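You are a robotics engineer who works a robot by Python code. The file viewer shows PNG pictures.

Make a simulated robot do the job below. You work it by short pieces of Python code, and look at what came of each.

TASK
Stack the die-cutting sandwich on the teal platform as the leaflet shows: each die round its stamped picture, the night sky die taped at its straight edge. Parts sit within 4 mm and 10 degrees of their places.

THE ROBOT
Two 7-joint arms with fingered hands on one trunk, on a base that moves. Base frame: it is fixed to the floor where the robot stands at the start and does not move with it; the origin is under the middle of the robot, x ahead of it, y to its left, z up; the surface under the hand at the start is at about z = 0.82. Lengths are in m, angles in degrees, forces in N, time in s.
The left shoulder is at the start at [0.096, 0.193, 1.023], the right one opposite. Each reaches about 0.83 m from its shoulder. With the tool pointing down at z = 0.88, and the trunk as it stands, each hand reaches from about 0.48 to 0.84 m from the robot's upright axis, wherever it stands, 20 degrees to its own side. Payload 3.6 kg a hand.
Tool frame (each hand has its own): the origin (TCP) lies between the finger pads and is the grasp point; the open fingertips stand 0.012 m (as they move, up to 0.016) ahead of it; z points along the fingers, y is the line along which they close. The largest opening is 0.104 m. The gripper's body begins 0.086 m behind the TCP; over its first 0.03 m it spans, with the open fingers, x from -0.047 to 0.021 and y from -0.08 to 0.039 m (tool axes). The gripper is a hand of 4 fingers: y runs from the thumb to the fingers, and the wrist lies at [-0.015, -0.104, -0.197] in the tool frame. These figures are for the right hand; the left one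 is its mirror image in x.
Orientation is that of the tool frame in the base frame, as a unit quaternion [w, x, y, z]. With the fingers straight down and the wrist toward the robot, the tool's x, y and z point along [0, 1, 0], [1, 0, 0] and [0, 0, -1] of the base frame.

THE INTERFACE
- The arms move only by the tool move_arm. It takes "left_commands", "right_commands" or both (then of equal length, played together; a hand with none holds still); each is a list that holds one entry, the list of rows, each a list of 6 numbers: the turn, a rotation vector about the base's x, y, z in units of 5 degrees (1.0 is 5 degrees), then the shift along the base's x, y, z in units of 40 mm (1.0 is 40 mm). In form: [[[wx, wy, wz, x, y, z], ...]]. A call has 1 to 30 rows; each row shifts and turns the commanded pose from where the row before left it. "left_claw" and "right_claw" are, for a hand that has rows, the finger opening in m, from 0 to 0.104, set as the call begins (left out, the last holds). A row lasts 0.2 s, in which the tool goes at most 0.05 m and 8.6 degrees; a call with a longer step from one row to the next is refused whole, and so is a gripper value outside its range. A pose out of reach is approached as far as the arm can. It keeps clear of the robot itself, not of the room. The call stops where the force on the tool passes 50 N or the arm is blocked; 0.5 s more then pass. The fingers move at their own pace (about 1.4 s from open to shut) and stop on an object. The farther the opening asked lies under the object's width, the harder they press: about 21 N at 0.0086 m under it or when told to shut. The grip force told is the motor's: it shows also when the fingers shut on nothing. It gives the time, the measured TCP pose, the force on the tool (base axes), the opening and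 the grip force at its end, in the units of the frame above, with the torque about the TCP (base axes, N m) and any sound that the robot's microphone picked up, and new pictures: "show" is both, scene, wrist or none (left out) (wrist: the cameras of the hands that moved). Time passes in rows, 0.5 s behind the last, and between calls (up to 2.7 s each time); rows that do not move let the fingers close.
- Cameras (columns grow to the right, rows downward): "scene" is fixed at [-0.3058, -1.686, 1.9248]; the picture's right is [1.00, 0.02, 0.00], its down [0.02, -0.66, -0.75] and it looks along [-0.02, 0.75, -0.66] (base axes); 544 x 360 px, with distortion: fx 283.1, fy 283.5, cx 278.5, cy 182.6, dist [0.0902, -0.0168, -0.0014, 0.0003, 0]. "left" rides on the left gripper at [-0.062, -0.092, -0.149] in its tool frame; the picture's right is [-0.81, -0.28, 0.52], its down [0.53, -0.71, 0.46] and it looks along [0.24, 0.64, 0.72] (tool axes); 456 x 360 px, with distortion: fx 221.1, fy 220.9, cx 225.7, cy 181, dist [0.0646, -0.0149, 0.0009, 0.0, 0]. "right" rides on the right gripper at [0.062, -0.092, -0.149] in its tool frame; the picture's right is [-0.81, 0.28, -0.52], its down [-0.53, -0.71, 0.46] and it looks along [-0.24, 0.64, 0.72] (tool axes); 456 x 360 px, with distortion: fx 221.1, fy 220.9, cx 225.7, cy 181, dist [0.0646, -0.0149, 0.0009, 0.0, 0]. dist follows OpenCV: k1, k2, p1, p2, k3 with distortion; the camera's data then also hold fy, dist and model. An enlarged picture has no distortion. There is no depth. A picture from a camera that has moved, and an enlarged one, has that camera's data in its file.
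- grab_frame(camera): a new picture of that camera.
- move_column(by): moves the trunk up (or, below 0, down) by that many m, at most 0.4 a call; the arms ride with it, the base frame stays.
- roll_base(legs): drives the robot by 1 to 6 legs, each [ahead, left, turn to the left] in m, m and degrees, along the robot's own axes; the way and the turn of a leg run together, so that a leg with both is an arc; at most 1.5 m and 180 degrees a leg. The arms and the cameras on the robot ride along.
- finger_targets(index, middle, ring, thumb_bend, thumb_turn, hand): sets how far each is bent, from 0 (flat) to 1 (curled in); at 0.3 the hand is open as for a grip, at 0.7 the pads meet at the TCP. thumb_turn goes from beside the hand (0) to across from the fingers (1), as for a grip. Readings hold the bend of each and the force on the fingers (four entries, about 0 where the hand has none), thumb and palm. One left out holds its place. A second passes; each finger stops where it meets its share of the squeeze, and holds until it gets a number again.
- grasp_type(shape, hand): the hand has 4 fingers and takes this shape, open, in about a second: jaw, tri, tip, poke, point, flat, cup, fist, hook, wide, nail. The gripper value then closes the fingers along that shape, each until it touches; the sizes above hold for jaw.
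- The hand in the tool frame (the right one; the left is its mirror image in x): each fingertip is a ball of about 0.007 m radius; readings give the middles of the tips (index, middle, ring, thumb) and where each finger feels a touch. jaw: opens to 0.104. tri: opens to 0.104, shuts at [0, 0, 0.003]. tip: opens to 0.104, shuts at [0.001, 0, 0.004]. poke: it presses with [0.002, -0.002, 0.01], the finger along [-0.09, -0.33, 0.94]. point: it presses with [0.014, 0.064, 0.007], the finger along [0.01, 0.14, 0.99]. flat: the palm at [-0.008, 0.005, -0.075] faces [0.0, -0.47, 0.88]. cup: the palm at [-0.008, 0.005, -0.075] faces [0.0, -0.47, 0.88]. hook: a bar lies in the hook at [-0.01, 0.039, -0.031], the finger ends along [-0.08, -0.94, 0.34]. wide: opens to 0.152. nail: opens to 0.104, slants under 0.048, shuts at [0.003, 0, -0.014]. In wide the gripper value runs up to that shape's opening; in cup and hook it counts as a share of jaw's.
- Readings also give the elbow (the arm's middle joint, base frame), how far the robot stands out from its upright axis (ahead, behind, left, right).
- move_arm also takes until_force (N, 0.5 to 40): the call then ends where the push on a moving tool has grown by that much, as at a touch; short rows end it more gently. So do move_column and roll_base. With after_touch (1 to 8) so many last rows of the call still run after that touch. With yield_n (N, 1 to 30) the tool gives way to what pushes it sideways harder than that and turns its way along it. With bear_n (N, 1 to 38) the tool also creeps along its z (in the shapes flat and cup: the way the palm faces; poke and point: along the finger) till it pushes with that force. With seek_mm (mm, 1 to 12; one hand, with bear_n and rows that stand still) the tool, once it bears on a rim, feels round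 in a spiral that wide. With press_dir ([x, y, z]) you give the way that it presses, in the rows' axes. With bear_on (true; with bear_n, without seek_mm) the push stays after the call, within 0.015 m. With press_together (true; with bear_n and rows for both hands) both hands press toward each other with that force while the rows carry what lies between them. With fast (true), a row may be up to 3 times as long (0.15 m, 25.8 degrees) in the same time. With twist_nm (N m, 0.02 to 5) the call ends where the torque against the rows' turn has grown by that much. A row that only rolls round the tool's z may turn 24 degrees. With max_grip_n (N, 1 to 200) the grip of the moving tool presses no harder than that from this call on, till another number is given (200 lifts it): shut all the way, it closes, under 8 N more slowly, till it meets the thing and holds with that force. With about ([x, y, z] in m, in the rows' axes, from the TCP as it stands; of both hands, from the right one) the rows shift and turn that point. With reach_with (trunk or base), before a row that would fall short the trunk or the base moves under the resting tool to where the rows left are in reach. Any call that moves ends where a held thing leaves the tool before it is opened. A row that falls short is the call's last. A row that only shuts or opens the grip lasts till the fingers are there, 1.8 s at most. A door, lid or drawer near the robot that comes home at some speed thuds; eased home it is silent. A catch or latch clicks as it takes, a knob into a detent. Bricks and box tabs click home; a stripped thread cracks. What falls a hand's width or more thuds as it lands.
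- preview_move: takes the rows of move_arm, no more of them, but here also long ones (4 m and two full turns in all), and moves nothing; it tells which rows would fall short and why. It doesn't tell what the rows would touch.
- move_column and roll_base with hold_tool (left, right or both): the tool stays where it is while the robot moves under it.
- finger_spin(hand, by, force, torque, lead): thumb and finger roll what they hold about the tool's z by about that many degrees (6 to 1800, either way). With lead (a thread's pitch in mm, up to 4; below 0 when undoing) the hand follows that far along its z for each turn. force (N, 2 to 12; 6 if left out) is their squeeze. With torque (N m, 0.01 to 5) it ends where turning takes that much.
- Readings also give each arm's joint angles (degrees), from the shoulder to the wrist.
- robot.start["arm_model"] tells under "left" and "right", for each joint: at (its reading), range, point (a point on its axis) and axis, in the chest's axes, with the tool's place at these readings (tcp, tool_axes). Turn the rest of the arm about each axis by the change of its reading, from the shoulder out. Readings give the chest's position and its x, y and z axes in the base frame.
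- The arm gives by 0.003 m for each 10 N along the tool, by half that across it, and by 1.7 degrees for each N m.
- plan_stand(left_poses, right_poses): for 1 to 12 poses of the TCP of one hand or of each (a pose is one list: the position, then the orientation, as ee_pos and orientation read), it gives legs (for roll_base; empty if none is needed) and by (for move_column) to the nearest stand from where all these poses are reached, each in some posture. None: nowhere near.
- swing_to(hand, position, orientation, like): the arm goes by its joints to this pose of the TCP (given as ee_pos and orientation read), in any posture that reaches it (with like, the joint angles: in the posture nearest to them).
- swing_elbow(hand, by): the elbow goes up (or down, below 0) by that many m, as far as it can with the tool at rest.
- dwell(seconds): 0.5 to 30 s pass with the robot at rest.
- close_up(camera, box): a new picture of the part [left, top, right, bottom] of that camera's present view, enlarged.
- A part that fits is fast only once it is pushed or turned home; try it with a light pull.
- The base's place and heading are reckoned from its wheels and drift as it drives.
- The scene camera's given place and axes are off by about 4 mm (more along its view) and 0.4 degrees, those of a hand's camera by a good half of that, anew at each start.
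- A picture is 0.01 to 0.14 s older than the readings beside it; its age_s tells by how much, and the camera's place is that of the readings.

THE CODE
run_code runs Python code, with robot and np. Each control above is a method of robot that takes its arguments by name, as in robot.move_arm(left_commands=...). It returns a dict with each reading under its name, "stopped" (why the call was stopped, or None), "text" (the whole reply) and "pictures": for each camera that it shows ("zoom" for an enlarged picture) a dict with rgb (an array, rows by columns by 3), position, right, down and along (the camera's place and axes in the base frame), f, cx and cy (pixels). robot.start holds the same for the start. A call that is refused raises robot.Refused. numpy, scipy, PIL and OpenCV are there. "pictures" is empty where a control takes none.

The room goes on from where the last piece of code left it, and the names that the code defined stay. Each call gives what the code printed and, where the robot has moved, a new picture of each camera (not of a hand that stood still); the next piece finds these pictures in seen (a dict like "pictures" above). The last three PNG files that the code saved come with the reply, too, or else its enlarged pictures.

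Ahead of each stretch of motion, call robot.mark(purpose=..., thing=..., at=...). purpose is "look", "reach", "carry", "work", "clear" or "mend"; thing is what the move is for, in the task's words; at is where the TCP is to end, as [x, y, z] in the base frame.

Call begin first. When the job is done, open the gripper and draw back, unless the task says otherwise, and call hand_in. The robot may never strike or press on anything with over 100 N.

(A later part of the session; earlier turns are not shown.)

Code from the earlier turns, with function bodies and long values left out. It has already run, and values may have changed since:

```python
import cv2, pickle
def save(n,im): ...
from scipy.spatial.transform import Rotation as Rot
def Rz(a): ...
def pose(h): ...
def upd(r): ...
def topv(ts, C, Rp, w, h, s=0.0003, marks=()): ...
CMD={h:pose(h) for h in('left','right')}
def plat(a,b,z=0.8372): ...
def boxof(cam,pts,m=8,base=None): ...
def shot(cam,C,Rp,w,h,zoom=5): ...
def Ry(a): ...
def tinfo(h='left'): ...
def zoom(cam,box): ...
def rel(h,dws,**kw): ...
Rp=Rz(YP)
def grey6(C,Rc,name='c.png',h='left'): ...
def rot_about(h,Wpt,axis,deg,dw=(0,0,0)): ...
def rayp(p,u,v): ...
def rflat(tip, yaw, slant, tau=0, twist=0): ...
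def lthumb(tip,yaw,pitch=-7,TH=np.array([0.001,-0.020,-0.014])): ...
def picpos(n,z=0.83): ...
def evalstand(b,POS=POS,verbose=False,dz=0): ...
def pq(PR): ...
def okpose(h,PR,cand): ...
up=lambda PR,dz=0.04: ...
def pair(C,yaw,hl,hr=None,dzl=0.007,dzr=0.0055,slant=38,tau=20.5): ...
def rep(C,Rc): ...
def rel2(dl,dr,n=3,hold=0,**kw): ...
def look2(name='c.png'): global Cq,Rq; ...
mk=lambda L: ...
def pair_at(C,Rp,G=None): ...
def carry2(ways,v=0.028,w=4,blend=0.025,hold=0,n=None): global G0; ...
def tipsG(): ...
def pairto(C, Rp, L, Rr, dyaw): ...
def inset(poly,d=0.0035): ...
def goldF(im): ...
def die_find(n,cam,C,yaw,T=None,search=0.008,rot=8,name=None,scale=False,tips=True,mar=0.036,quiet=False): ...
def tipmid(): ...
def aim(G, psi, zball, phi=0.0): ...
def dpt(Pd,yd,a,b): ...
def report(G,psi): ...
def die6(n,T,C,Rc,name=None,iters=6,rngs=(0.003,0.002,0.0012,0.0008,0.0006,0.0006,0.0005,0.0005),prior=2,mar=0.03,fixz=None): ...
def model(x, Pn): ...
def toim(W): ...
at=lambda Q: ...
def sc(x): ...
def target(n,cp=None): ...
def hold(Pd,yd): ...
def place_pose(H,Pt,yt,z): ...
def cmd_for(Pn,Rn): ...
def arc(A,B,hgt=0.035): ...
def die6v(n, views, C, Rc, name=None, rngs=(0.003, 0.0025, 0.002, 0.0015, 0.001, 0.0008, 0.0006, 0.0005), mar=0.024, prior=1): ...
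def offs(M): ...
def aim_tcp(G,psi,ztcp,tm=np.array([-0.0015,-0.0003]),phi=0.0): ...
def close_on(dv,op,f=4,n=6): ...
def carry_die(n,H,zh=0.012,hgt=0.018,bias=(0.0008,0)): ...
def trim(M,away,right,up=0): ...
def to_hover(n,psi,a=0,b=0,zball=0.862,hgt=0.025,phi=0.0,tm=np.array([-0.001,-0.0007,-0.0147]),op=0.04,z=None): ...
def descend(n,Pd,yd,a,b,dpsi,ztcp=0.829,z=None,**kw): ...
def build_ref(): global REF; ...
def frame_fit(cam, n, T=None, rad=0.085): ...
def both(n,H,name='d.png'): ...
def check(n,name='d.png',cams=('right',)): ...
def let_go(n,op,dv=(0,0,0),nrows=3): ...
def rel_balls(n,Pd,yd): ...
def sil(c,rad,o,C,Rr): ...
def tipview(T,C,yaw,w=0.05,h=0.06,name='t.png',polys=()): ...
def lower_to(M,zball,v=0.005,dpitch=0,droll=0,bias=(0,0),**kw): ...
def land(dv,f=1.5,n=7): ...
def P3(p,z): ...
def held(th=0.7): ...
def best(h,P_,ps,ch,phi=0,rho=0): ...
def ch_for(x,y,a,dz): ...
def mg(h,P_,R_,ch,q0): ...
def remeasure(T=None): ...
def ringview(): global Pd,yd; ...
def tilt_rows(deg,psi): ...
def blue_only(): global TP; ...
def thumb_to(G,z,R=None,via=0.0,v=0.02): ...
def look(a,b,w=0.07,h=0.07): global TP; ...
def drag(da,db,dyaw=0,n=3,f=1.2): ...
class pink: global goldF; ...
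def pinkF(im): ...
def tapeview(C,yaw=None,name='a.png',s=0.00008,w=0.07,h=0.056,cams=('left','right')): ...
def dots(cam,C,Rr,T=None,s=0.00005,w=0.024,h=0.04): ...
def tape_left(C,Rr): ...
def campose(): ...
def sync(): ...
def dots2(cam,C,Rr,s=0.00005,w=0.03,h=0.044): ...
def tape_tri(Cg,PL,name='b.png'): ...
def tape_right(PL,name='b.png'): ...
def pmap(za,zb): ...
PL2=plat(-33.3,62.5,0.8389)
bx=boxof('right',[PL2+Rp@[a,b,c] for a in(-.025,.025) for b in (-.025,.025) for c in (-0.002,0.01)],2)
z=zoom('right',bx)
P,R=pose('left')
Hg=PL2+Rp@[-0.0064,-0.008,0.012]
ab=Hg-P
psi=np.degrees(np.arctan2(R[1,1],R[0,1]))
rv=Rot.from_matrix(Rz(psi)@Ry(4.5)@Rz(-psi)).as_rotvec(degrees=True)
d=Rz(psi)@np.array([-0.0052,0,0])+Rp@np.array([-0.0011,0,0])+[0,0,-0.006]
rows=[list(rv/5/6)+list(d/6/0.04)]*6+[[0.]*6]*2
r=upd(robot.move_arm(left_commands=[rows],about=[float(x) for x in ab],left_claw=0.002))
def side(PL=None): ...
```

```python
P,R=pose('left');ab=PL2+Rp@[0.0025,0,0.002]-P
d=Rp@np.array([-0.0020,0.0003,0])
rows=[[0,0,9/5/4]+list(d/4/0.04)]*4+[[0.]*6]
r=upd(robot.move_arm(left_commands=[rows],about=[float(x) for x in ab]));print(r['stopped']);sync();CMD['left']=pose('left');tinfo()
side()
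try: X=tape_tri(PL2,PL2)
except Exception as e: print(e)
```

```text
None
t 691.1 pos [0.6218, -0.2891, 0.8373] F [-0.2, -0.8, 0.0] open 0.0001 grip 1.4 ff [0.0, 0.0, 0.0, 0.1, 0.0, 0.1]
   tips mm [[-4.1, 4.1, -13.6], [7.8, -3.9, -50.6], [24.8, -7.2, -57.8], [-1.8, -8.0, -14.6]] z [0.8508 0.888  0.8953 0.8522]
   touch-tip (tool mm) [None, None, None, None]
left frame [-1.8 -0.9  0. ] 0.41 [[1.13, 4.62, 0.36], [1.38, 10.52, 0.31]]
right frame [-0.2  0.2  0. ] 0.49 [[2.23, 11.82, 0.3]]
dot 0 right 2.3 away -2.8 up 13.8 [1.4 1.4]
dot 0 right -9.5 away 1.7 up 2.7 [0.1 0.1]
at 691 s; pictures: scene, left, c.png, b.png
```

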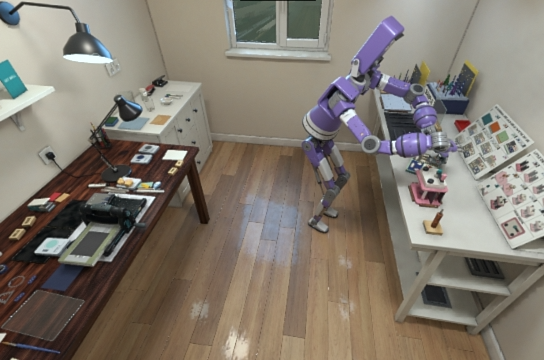

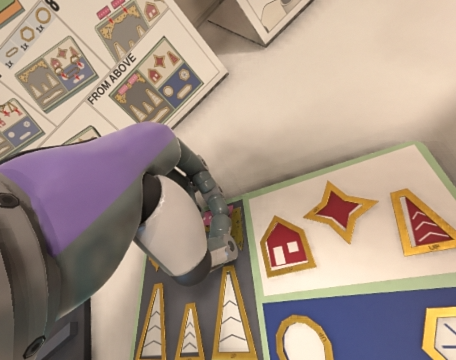

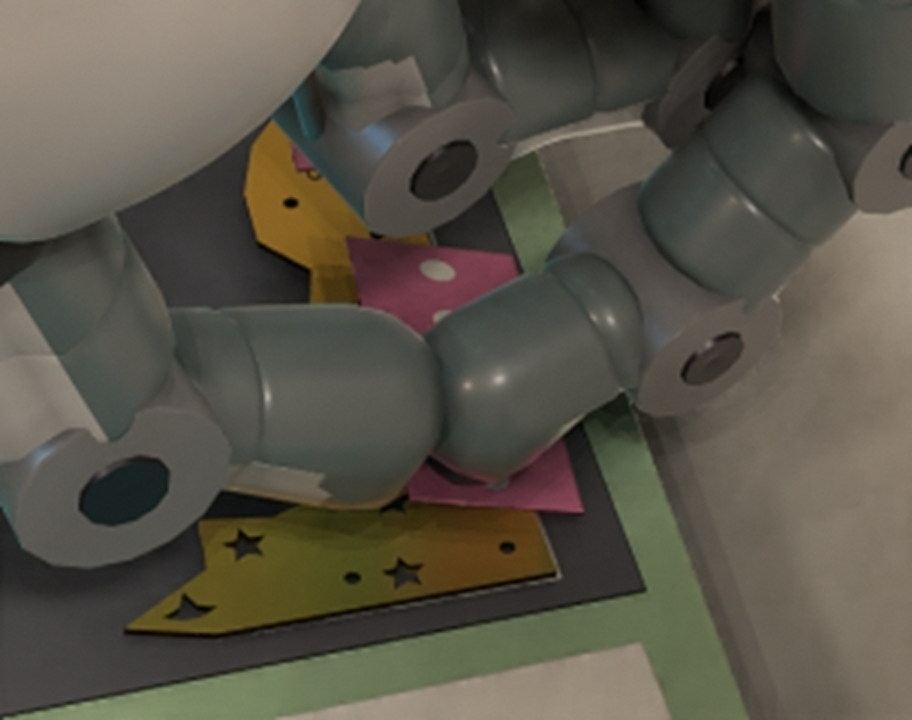

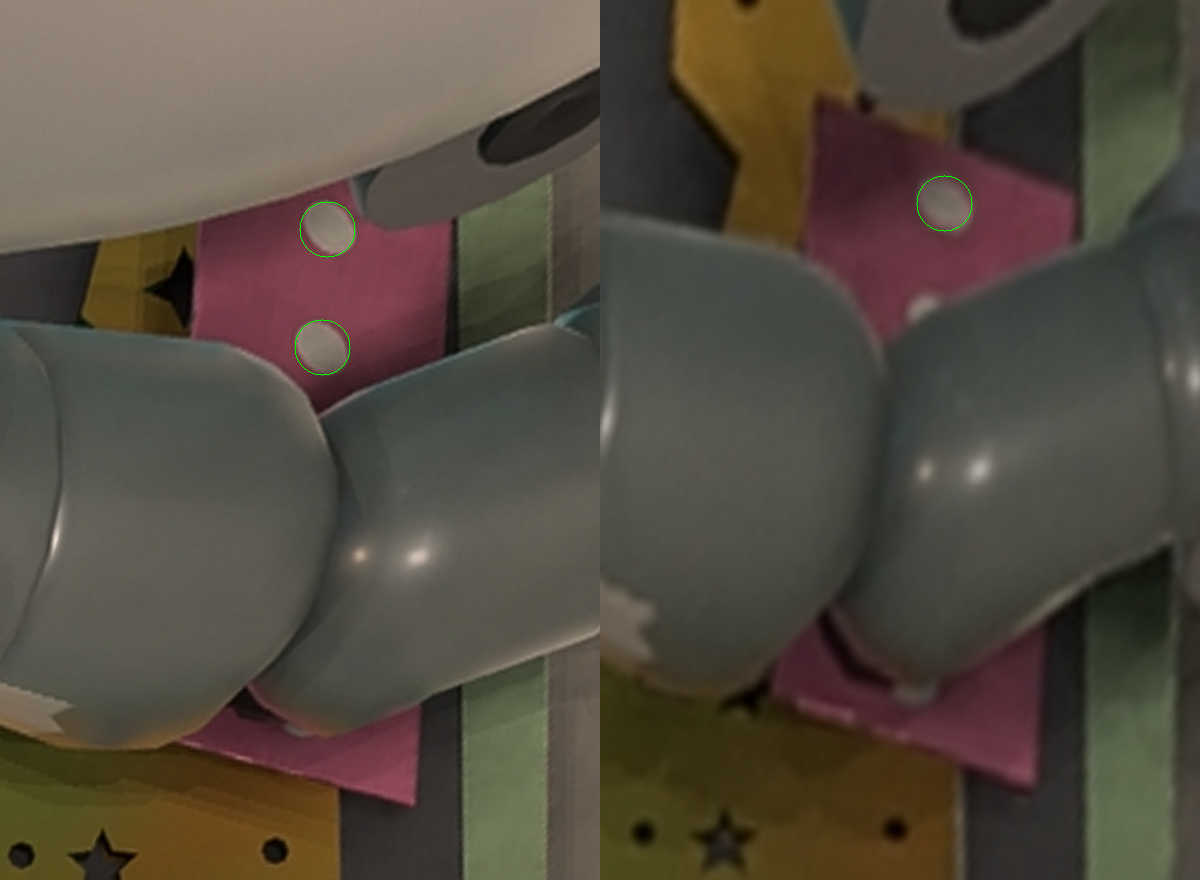

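```python
P,R=pose('left');ab=PL2+Rp@[0.001,-0.0024,0.002]-P
d=Rp@np.array([-0.0007,0.0024,-0.0015])
rows=[[0,0,3/5/3]+list(d/3/0.04)]*3+[[0.]*6]
r=upd(robot.move_arm(left_commands=[rows],about=[float(x) for x in ab]));print(r['stopped']);sync();CMD['left']=pose('left');tinfo()
side()
try: X=tape_tri(PL2,PL2)
except Exception as e: print(e)
```

```text
None
t 692.2 pos [0.6234, -0.2851, 0.8339] F [0.2, -0.6, 0.6] open 0.0001 grip 1.4 ff [0.0, 0.0, 0.0, 0.0, 0.0, 0.0]
   tips mm [[-4.1, 4.1, -13.6], [7.8, -3.9, -50.6], [24.8, -7.2, -57.8], [-1.8, -8.0, -14.6]] z [0.8473 0.8846 0.892  0.8488]
   touch-tip (tool mm) [None, None, None, None]
left frame [-2.2 -0.2  0. ] 0.56 [[-1.02, 7.27, 0.37], [-0.67, 13.32, 0.26]]
right frame [-0.2  0.1  0. ] 0.49 [[1.58, 14.12, 0.31]]
dot 0 right 0.3 away -3.7 up 13.7 [1.8 1.8]
dot 0 right -13.6 away 1.5 up 0.2 [0.2 0.2]
at 692 s; pictures: scene, left, c.png, b.png
```

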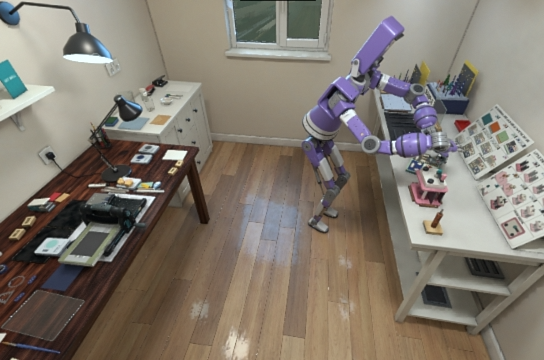

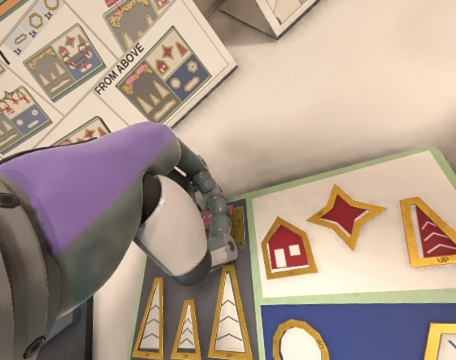

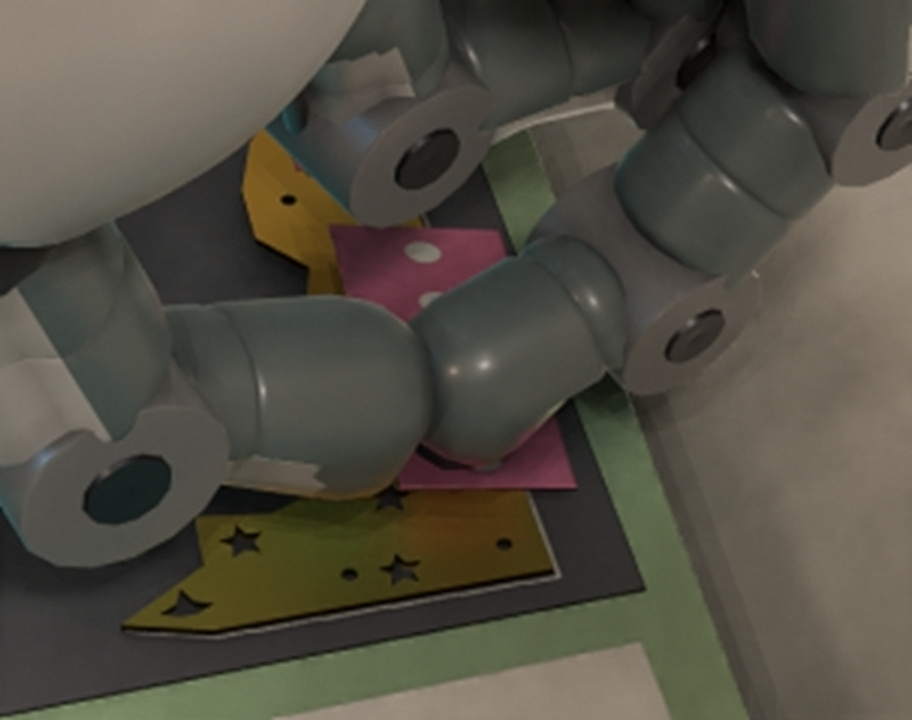

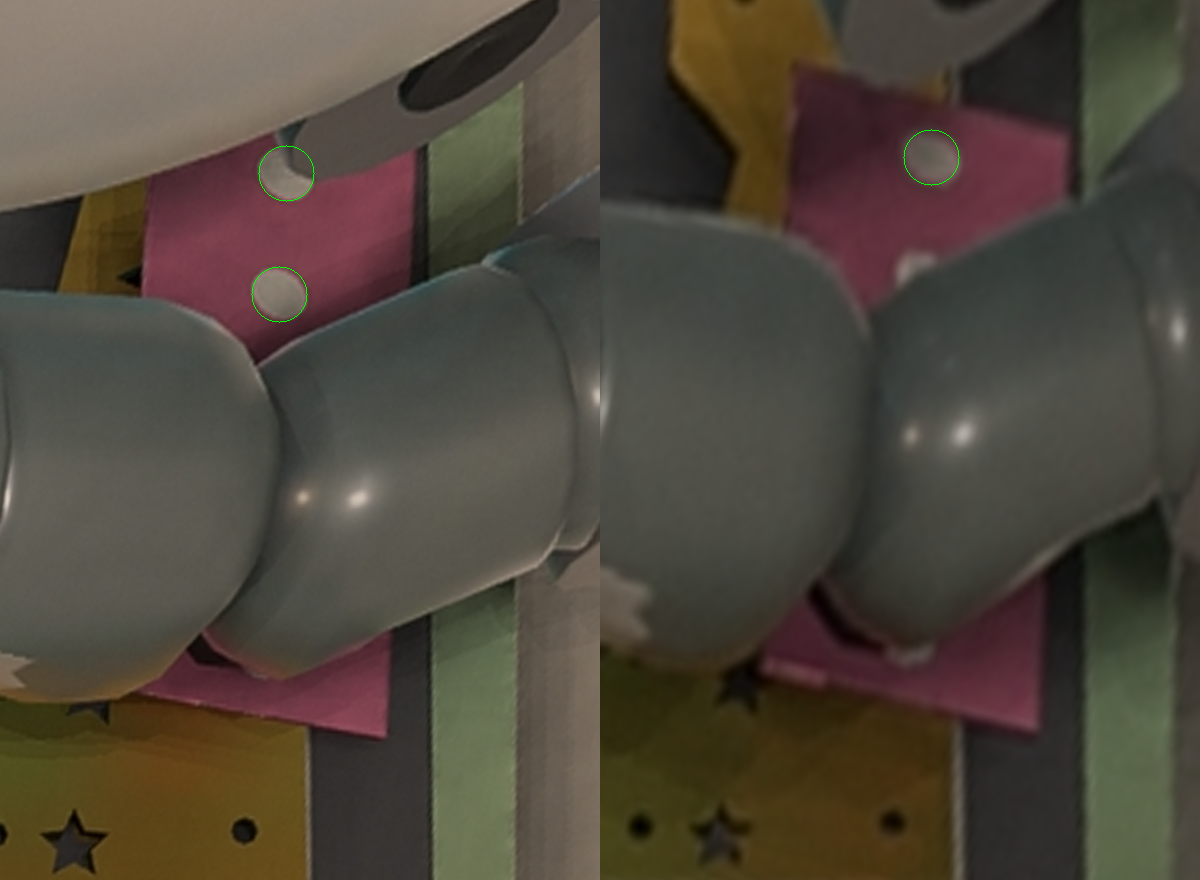

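```python
robot.mark(purpose='work',thing='tape',at=[0.6234,-0.2851,0.832])
r=rel('left',[[0,0,0]]*6,bear_n=3);sync();CMD['left']=pose('left');tinfo()
side()
try: X=tape_tri(PL2,PL2)
except Exception as e: print(e)
```

```text
t 693.6 pos [0.6226, -0.2847, 0.8328] F [-0.5, 0.2, 2.7] open 0.0001 grip 1.4 ff [0.0, 0.1, 0.0, 0.1, 0.0, 0.1]
   tips mm [[-5.3, 4.2, -13.4], [7.8, -3.9, -50.6], [24.8, -7.2, -57.8], [-1.8, -8.0, -14.6]] z [0.846  0.8835 0.8909 0.8477]
   touch-tip (tool mm) [None, None, None, None]
left frame [-3.3 -0.   0. ] 0.52 [[-2.07, 7.12, 0.37]]
right frame [-0.2 -0.   0. ] 0.5 [[1.38, 13.32, 0.31]]
dot 0 right 0.7 away -3.7 up 13.5 [1.7 1.7]
at 694 s; pictures: scene, c.png, b.png
```

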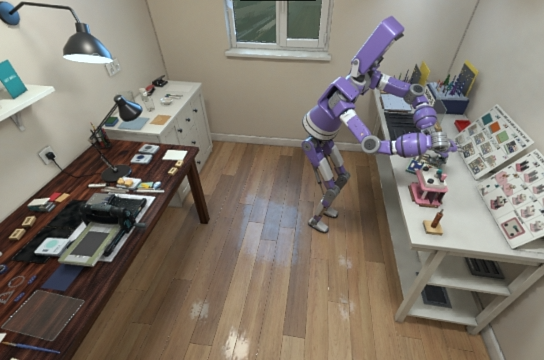

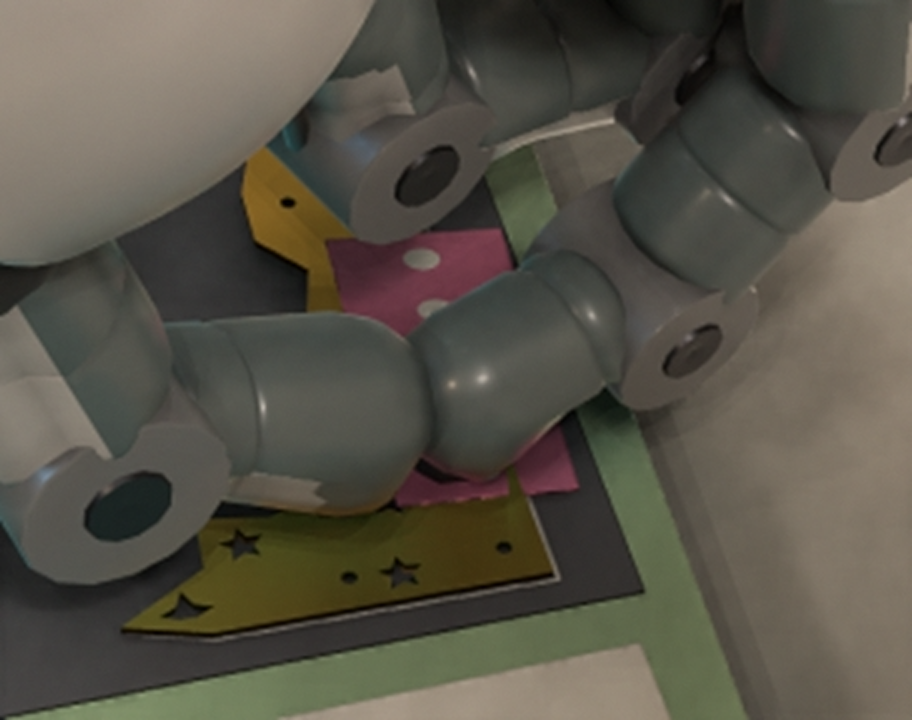

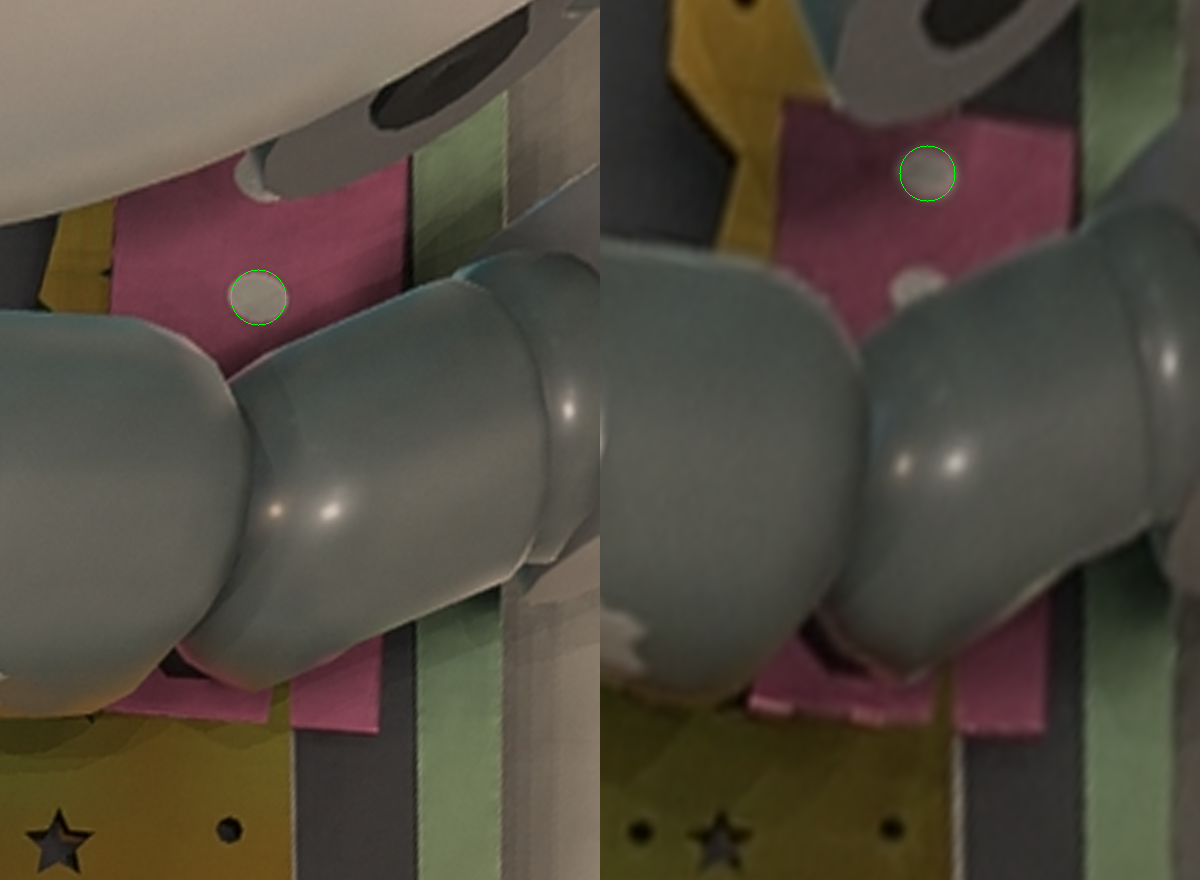

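```python
P,R=pose('left');u=np.r_[R[:2,1],0];u/=np.linalg.norm(u)
r=rel('left',[-u*0.0018,-u*0.0014]+[[0,0,0]]*3,bear_n=2.5,left_claw=0.0065);sync();CMD['left']=pose('left');tinfo()
side()
try: X=tape_tri(PL2,PL2)
except Exception as e: print(e)
```

```text
t 694.9 pos [0.6196, -0.2846, 0.8324] F [-0.1, -0.7, 3.2] open 0.0083 grip 0.1 ff [3.0, 0.0, 0.0, 0.0, 0.2, 0.1]
   tips mm [[-3.0, 12.2, -13.7], [8.0, -3.3, -46.9], [24.7, -6.7, -55.2], [-1.7, -9.6, -15.3]] z [0.8456 0.8794 0.8878 0.848 ]
   touch-tip (tool mm) [[-4.1, -3.6, 6.6], None, None, None]
left frame [-2.4 -0.6  0. ] 0.55 [[-6.62, -12.72, 0.39], [-6.12, -6.78, 0.32], [-5.77, -0.73, 0.38], [-5.38, 5.22, 0.38]]
right frame [-0.4 -0.1  0. ] 0.47 [[-4.62, -12.13, 0.33], [-4.17, -6.13, 0.31], [-3.32, 5.87, 0.31]]
dot 0 right 12.3 away -4.2 up 0.3 [0.1 0.1]
dot 1 right 6.5 away -3.9 up 0.6 [0. 0.]
dot 1 right -6.3 away 0.9 up -12.4 [1.7 1.7]
dot 2 right -5.7 away -3.1 up 0.3 [0.1 0.1]
at 695 s; pictures: scene, left, c.png, b.png
```

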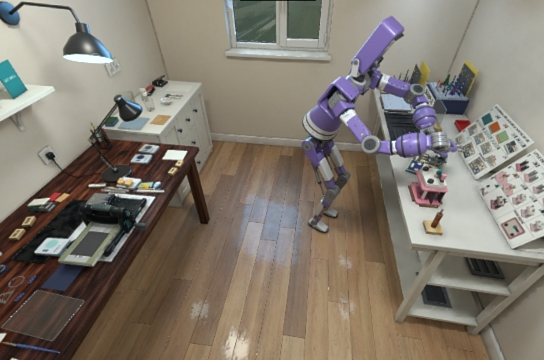

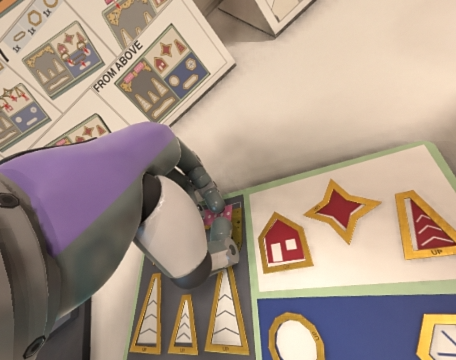

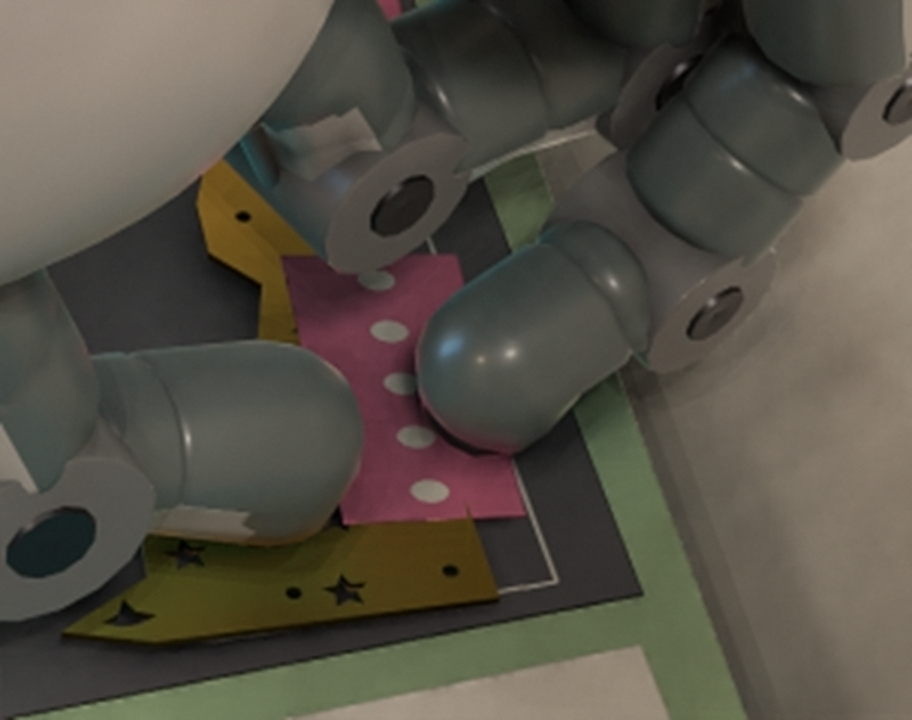

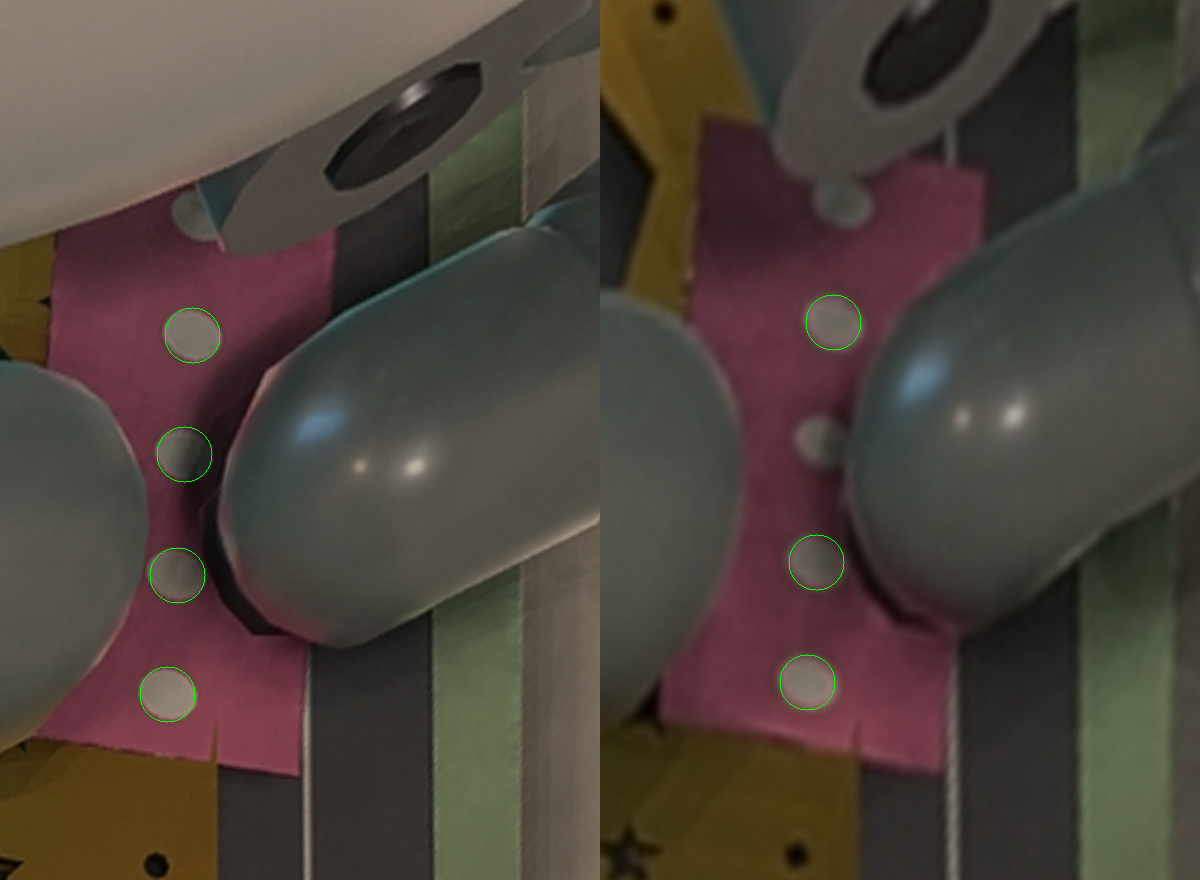

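```python
check('sky',name='d.png',cams=('right',))
TP=shot('right',plat(-56,50,0.8386),Rp,0.125,0.07,zoom=6);im=topv(TP,plat(-56,50,0.8386),Rp,0.125,0.07,0.0001);save('a.png',np.uint8(np.clip(im*1.4,0,255)))
```

```text
sky right lies: away -4.5 right 0.2 yaw -0.4 (frame fit 0.47)
at 695 s; pictures: d.png, a.png
```

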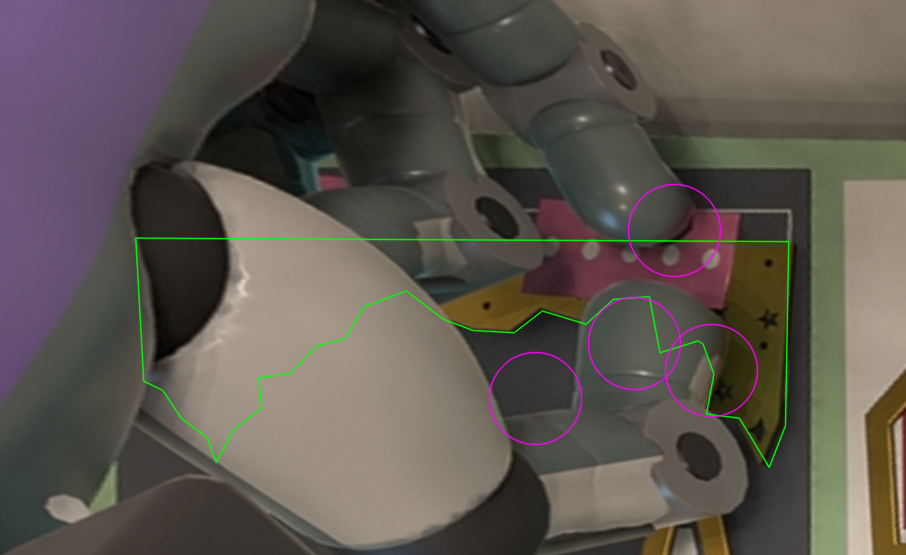

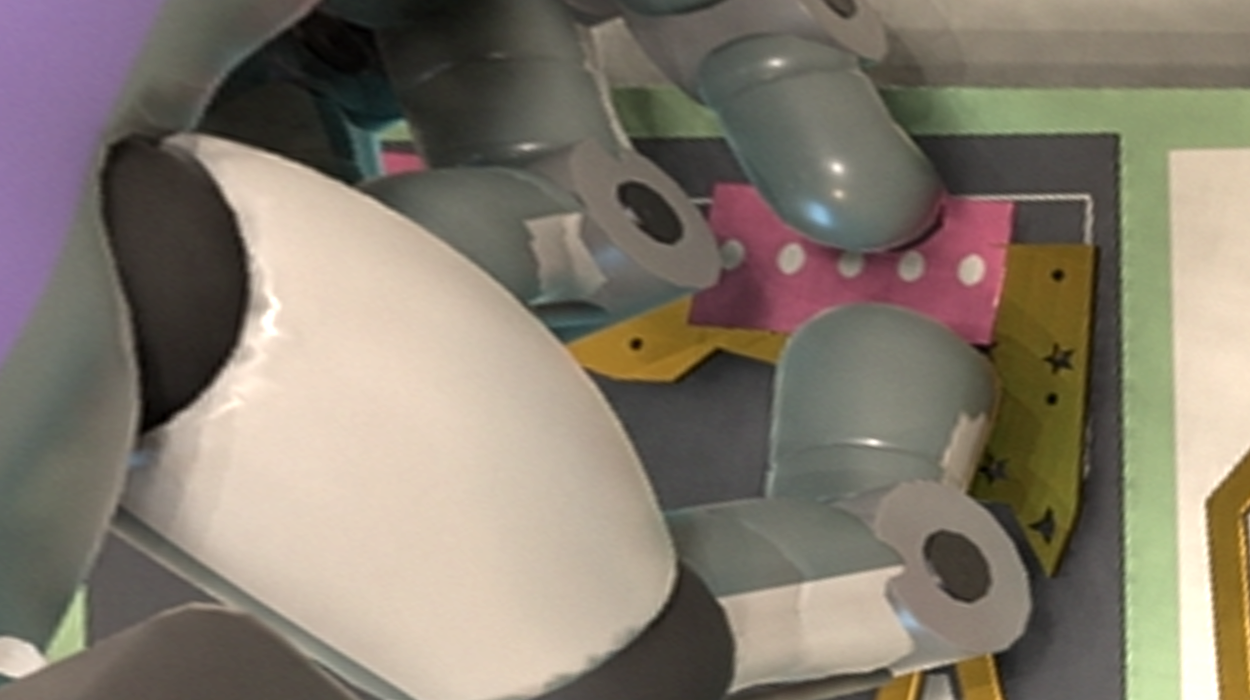

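```python
robot.mark(purpose='mend',thing='night sky die',at=[0.624,-0.286,0.833])
d=Rp@np.array([0.0042,0.0012,0])
r=rel('left',[d/4]*4+[[0,0,0]],bear_n=1.5);sync();CMD['left']=pose('left');tinfo()
def skyview():
    global TP
    TP=shot('right',plat(-56,50,0.8386),Rp,0.125,0.07,zoom=6);im=topv(TP,plat(-56,50,0.8386),Rp,0.125,0.07,0.0001);save('a.png',np.uint8(np.clip(im*1.4,0,255)))
check('sky',name=None);skyview();side()
```

```text
t 696.5 pos [0.6236, -0.2865, 0.8341] F [0.4, -0.1, 2.5] open 0.0072 grip 0.0 ff [1.6, 0.0, 0.1, 0.1, 1.0, 0.0]
   tips mm [[-3.3, 10.9, -13.0], [8.0, -3.3, -46.9], [24.7, -6.7, -55.2], [-3.2, -10.4, -15.1]] z [0.8467 0.8811 0.8896 0.8496]
   touch-tip (tool mm) [[-4.1, -3.7, 6.5], None, None, [-5.2, 2.9, 7.8]]
sky right lies: away -4.0 right 1.1 yaw 0.3 (frame fit 0.40)
at 697 s; pictures: scene, left, a.png, c.png
```

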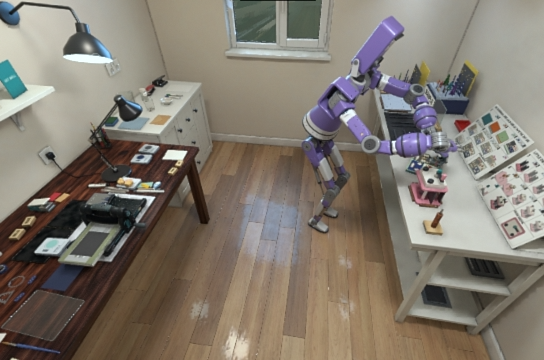

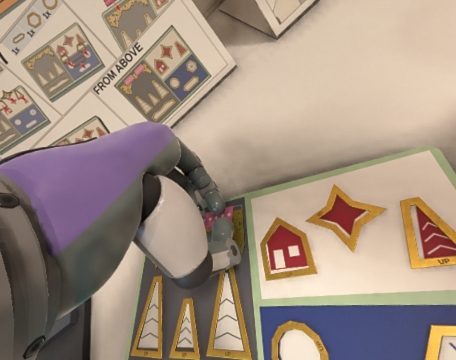

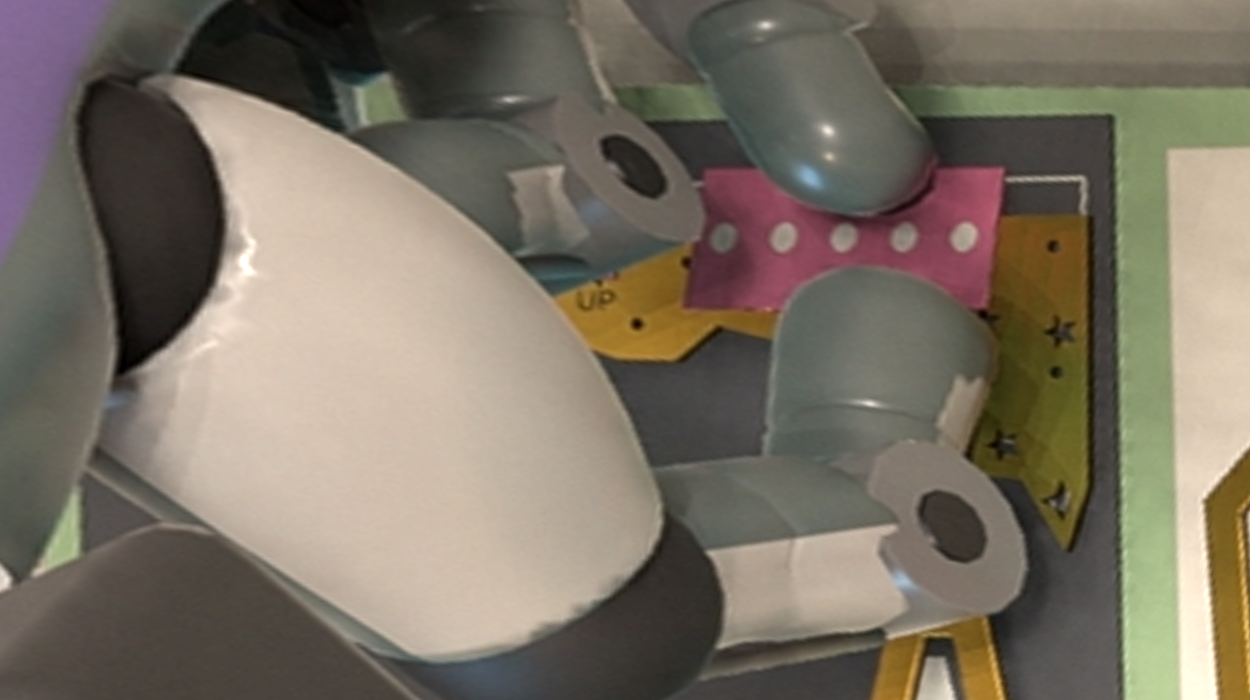

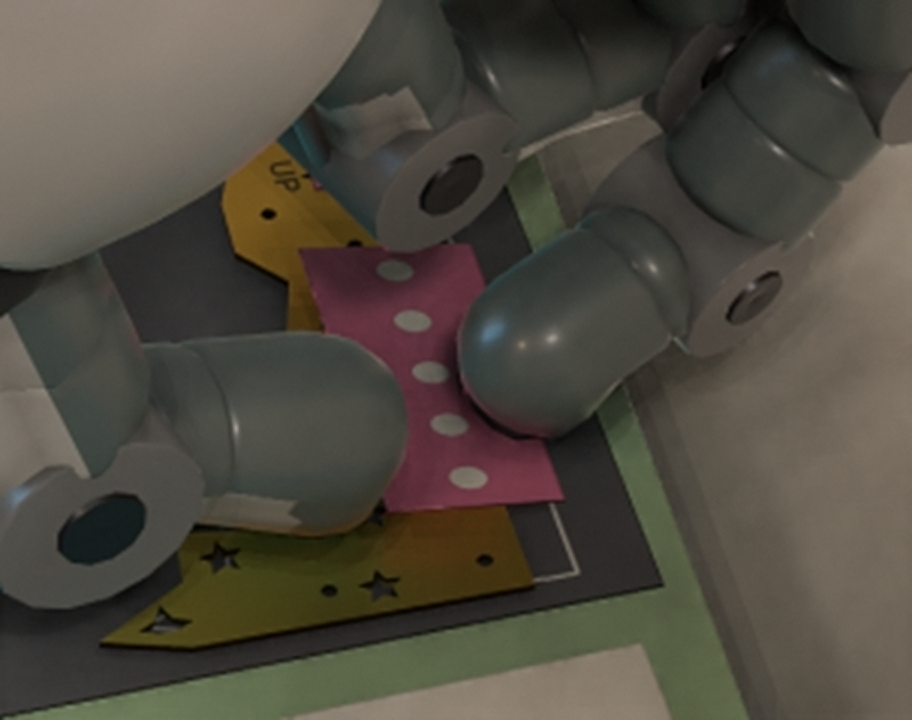

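```python
P,R=pose('left');u=np.r_[R[:2,1],0];u/=np.linalg.norm(u)
r=rel('left',[[0,0,0]]*5,bear_n=2.0,left_claw=0.0115);sync();CMD['left']=pose('left');tinfo()
check('sky',name=None);skyview();side()
z=zoom('left',[165,175,265,254]);save('b.png',cv2.resize(z['rgb'],None,fx=2,fy=2,interpolation=cv2.INTER_CUBIC))
```

```text
t 698.2 pos [0.6233, -0.286, 0.8316] F [0.7, -0.4, 2.7] open 0.0131 grip 0.1 ff [2.2, 0.1, 0.0, 0.1, 0.1, 0.0]
   tips mm [[-3.4, 13.1, -14.3], [8.0, -3.3, -46.9], [24.7, -6.7, -55.2], [-2.0, -13.6, -14.7]] z [0.8454 0.8786 0.8871 0.8468]
   touch-tip (tool mm) [[-2.2, 2.1, 6.9], None, None, None]
sky right lies: away -4.9 right 1.1 yaw -1.4 (frame fit 0.40)
at 698 s; pictures: scene, left, a.png, c.png, b.png
```

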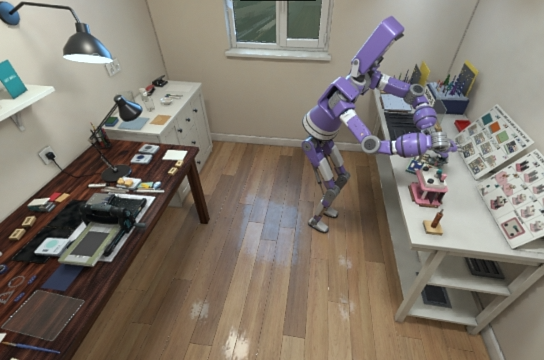

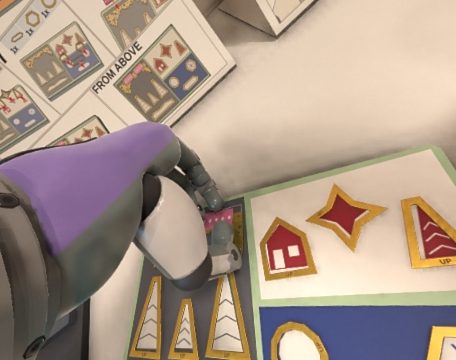

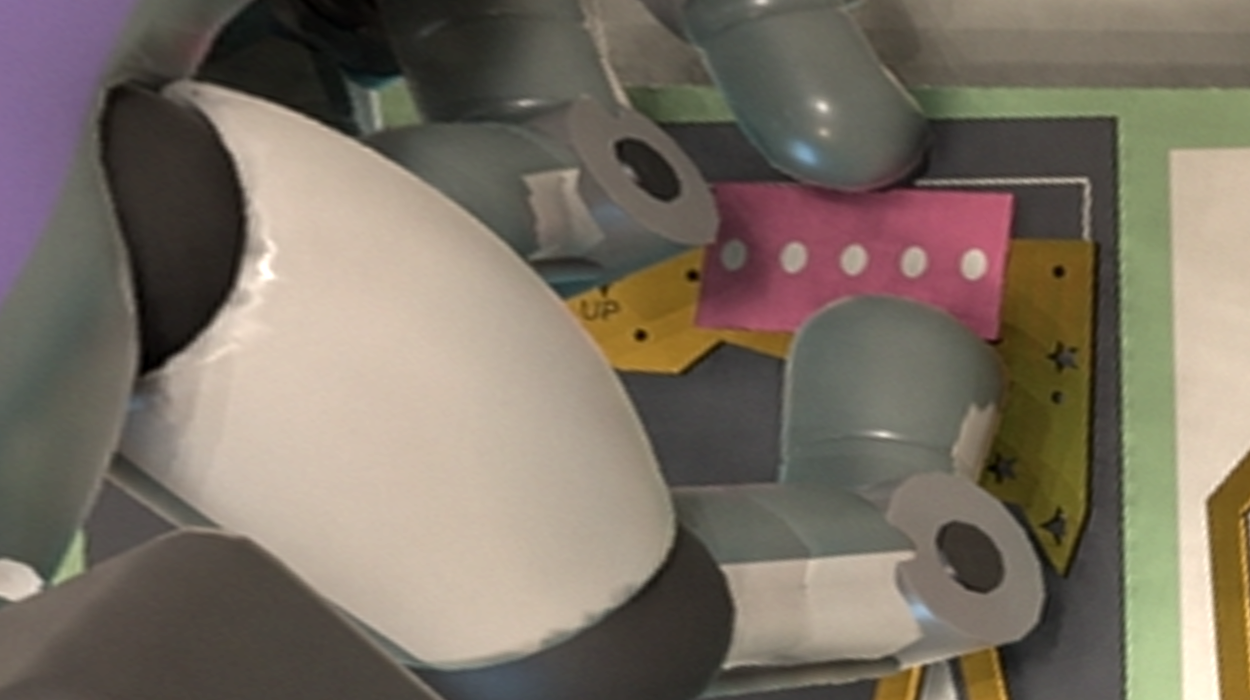

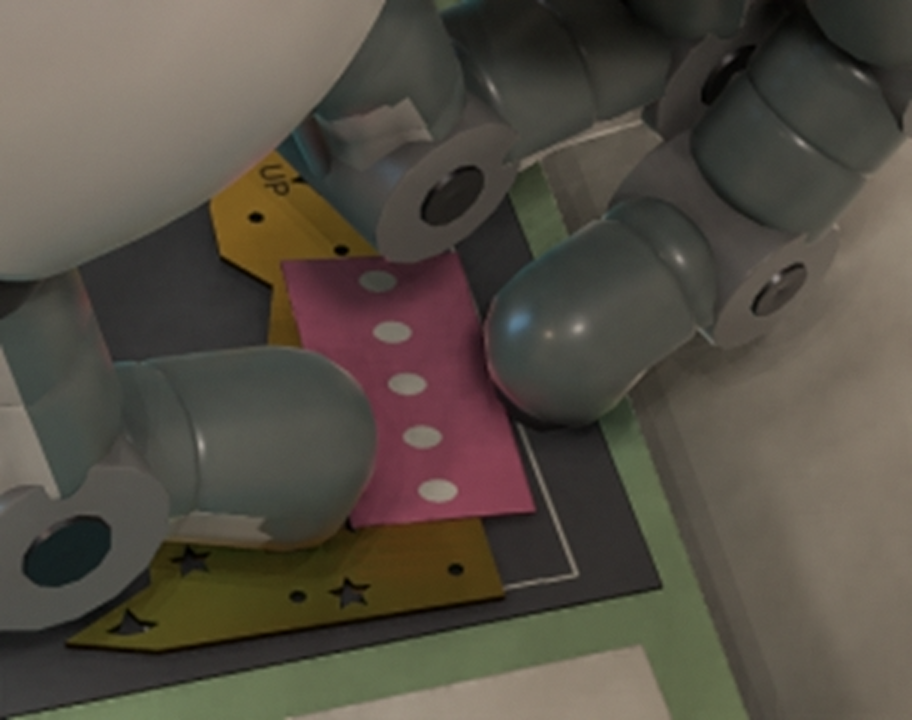

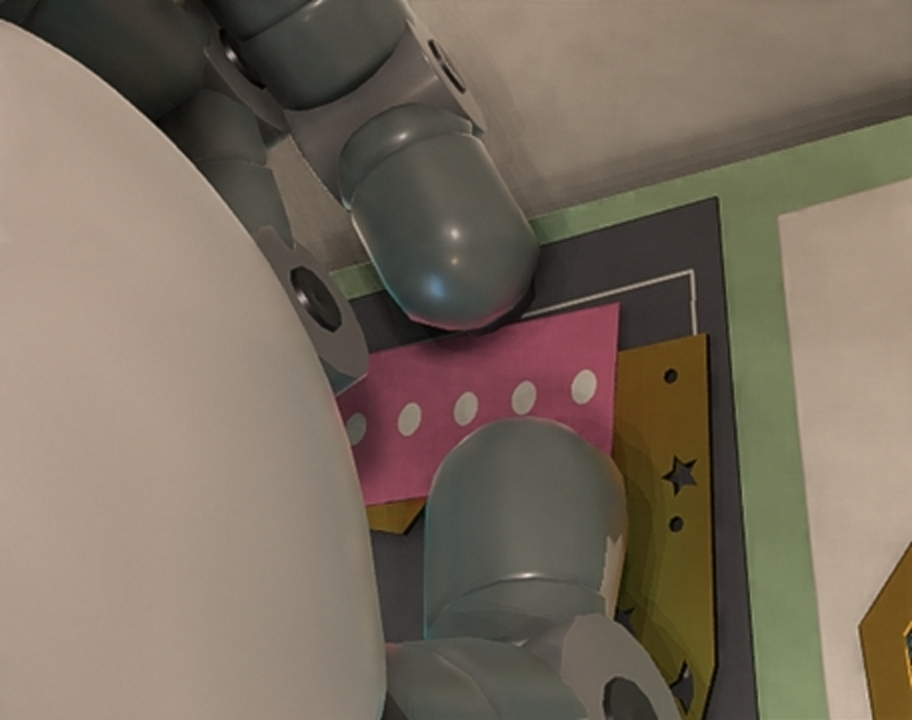

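```python
robot.mark(purpose='mend',thing='night sky die',at=[0.625,-0.287,0.834])
P,R=pose('left');Hg=PL2+Rp@[-0.0105,-0.006,0.001];ab=Hg-P
psi=np.degrees(np.arctan2(R[1,1],R[0,1]))
rv=Rot.from_matrix(Rz(psi)@Ry(-5)@Rz(-psi)).as_rotvec(degrees=True)
rows=[list(rv/5/2)+[0,0,0.0004/0.04]]*2
r=upd(robot.move_arm(left_commands=[rows],about=[float(x) for x in ab]));tinfo()
d=Rp@np.array([0.0018,0.0018,0])
r=rel('left',[d/4]*4+[[0,0,0]]*2,left_claw=0.005);sync();CMD['left']=pose('left');tinfo()
T=remeasure();check('sky',name=None);skyview();side()
```

```text
t 699.3 pos [0.6261, -0.2857, 0.831] F [-0.5, -0.4, 1.9] open 0.0133 grip 0.1 ff [0.0, 0.1, 0.0, 0.1, 1.8, 0.0]
   tips mm [[-3.3, 13.5, -14.5], [8.0, -3.3, -46.9], [24.7, -6.7, -55.2], [-2.7, -14.0, -16.2]] z [0.8462 0.8776 0.8857 0.8465]
   touch-tip (tool mm) [None, None, None, [0.6, 0.1, 8.7]]
STOPPED stopped in row 4 (left hand): the held thing left the tool; the commanded pose is now the measured one
t 700.5 pos [0.6252, -0.285, 0.8325] F [-0.9, 0.4, -0.1] open 0.0088 grip 1.6 ff [0.0, 0.1, 0.1, 0.1, 0.3, 0.1]
   tips mm [[-3.1, 11.8, -14.5], [7.6, -3.6, -49.0], [25.3, -7.7, -58.1], [-3.2, -11.9, -15.4]] z [0.8476 0.8813 0.8901 0.8473]
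   touch-tip (tool mm) [None, None, None, [-0.8, 1.2, 7.8]]
grey [-58.7   3.4] 0.85 0.63
white [52.2 37.9] 1.36 1.0
blue [ 51.3 -34.9] 0.17 1.0
sky right lies: away -3.6 right -0.2 yaw -0.9 (frame fit 0.48)
at 701 s; pictures: scene, left, a.png, c.png
```

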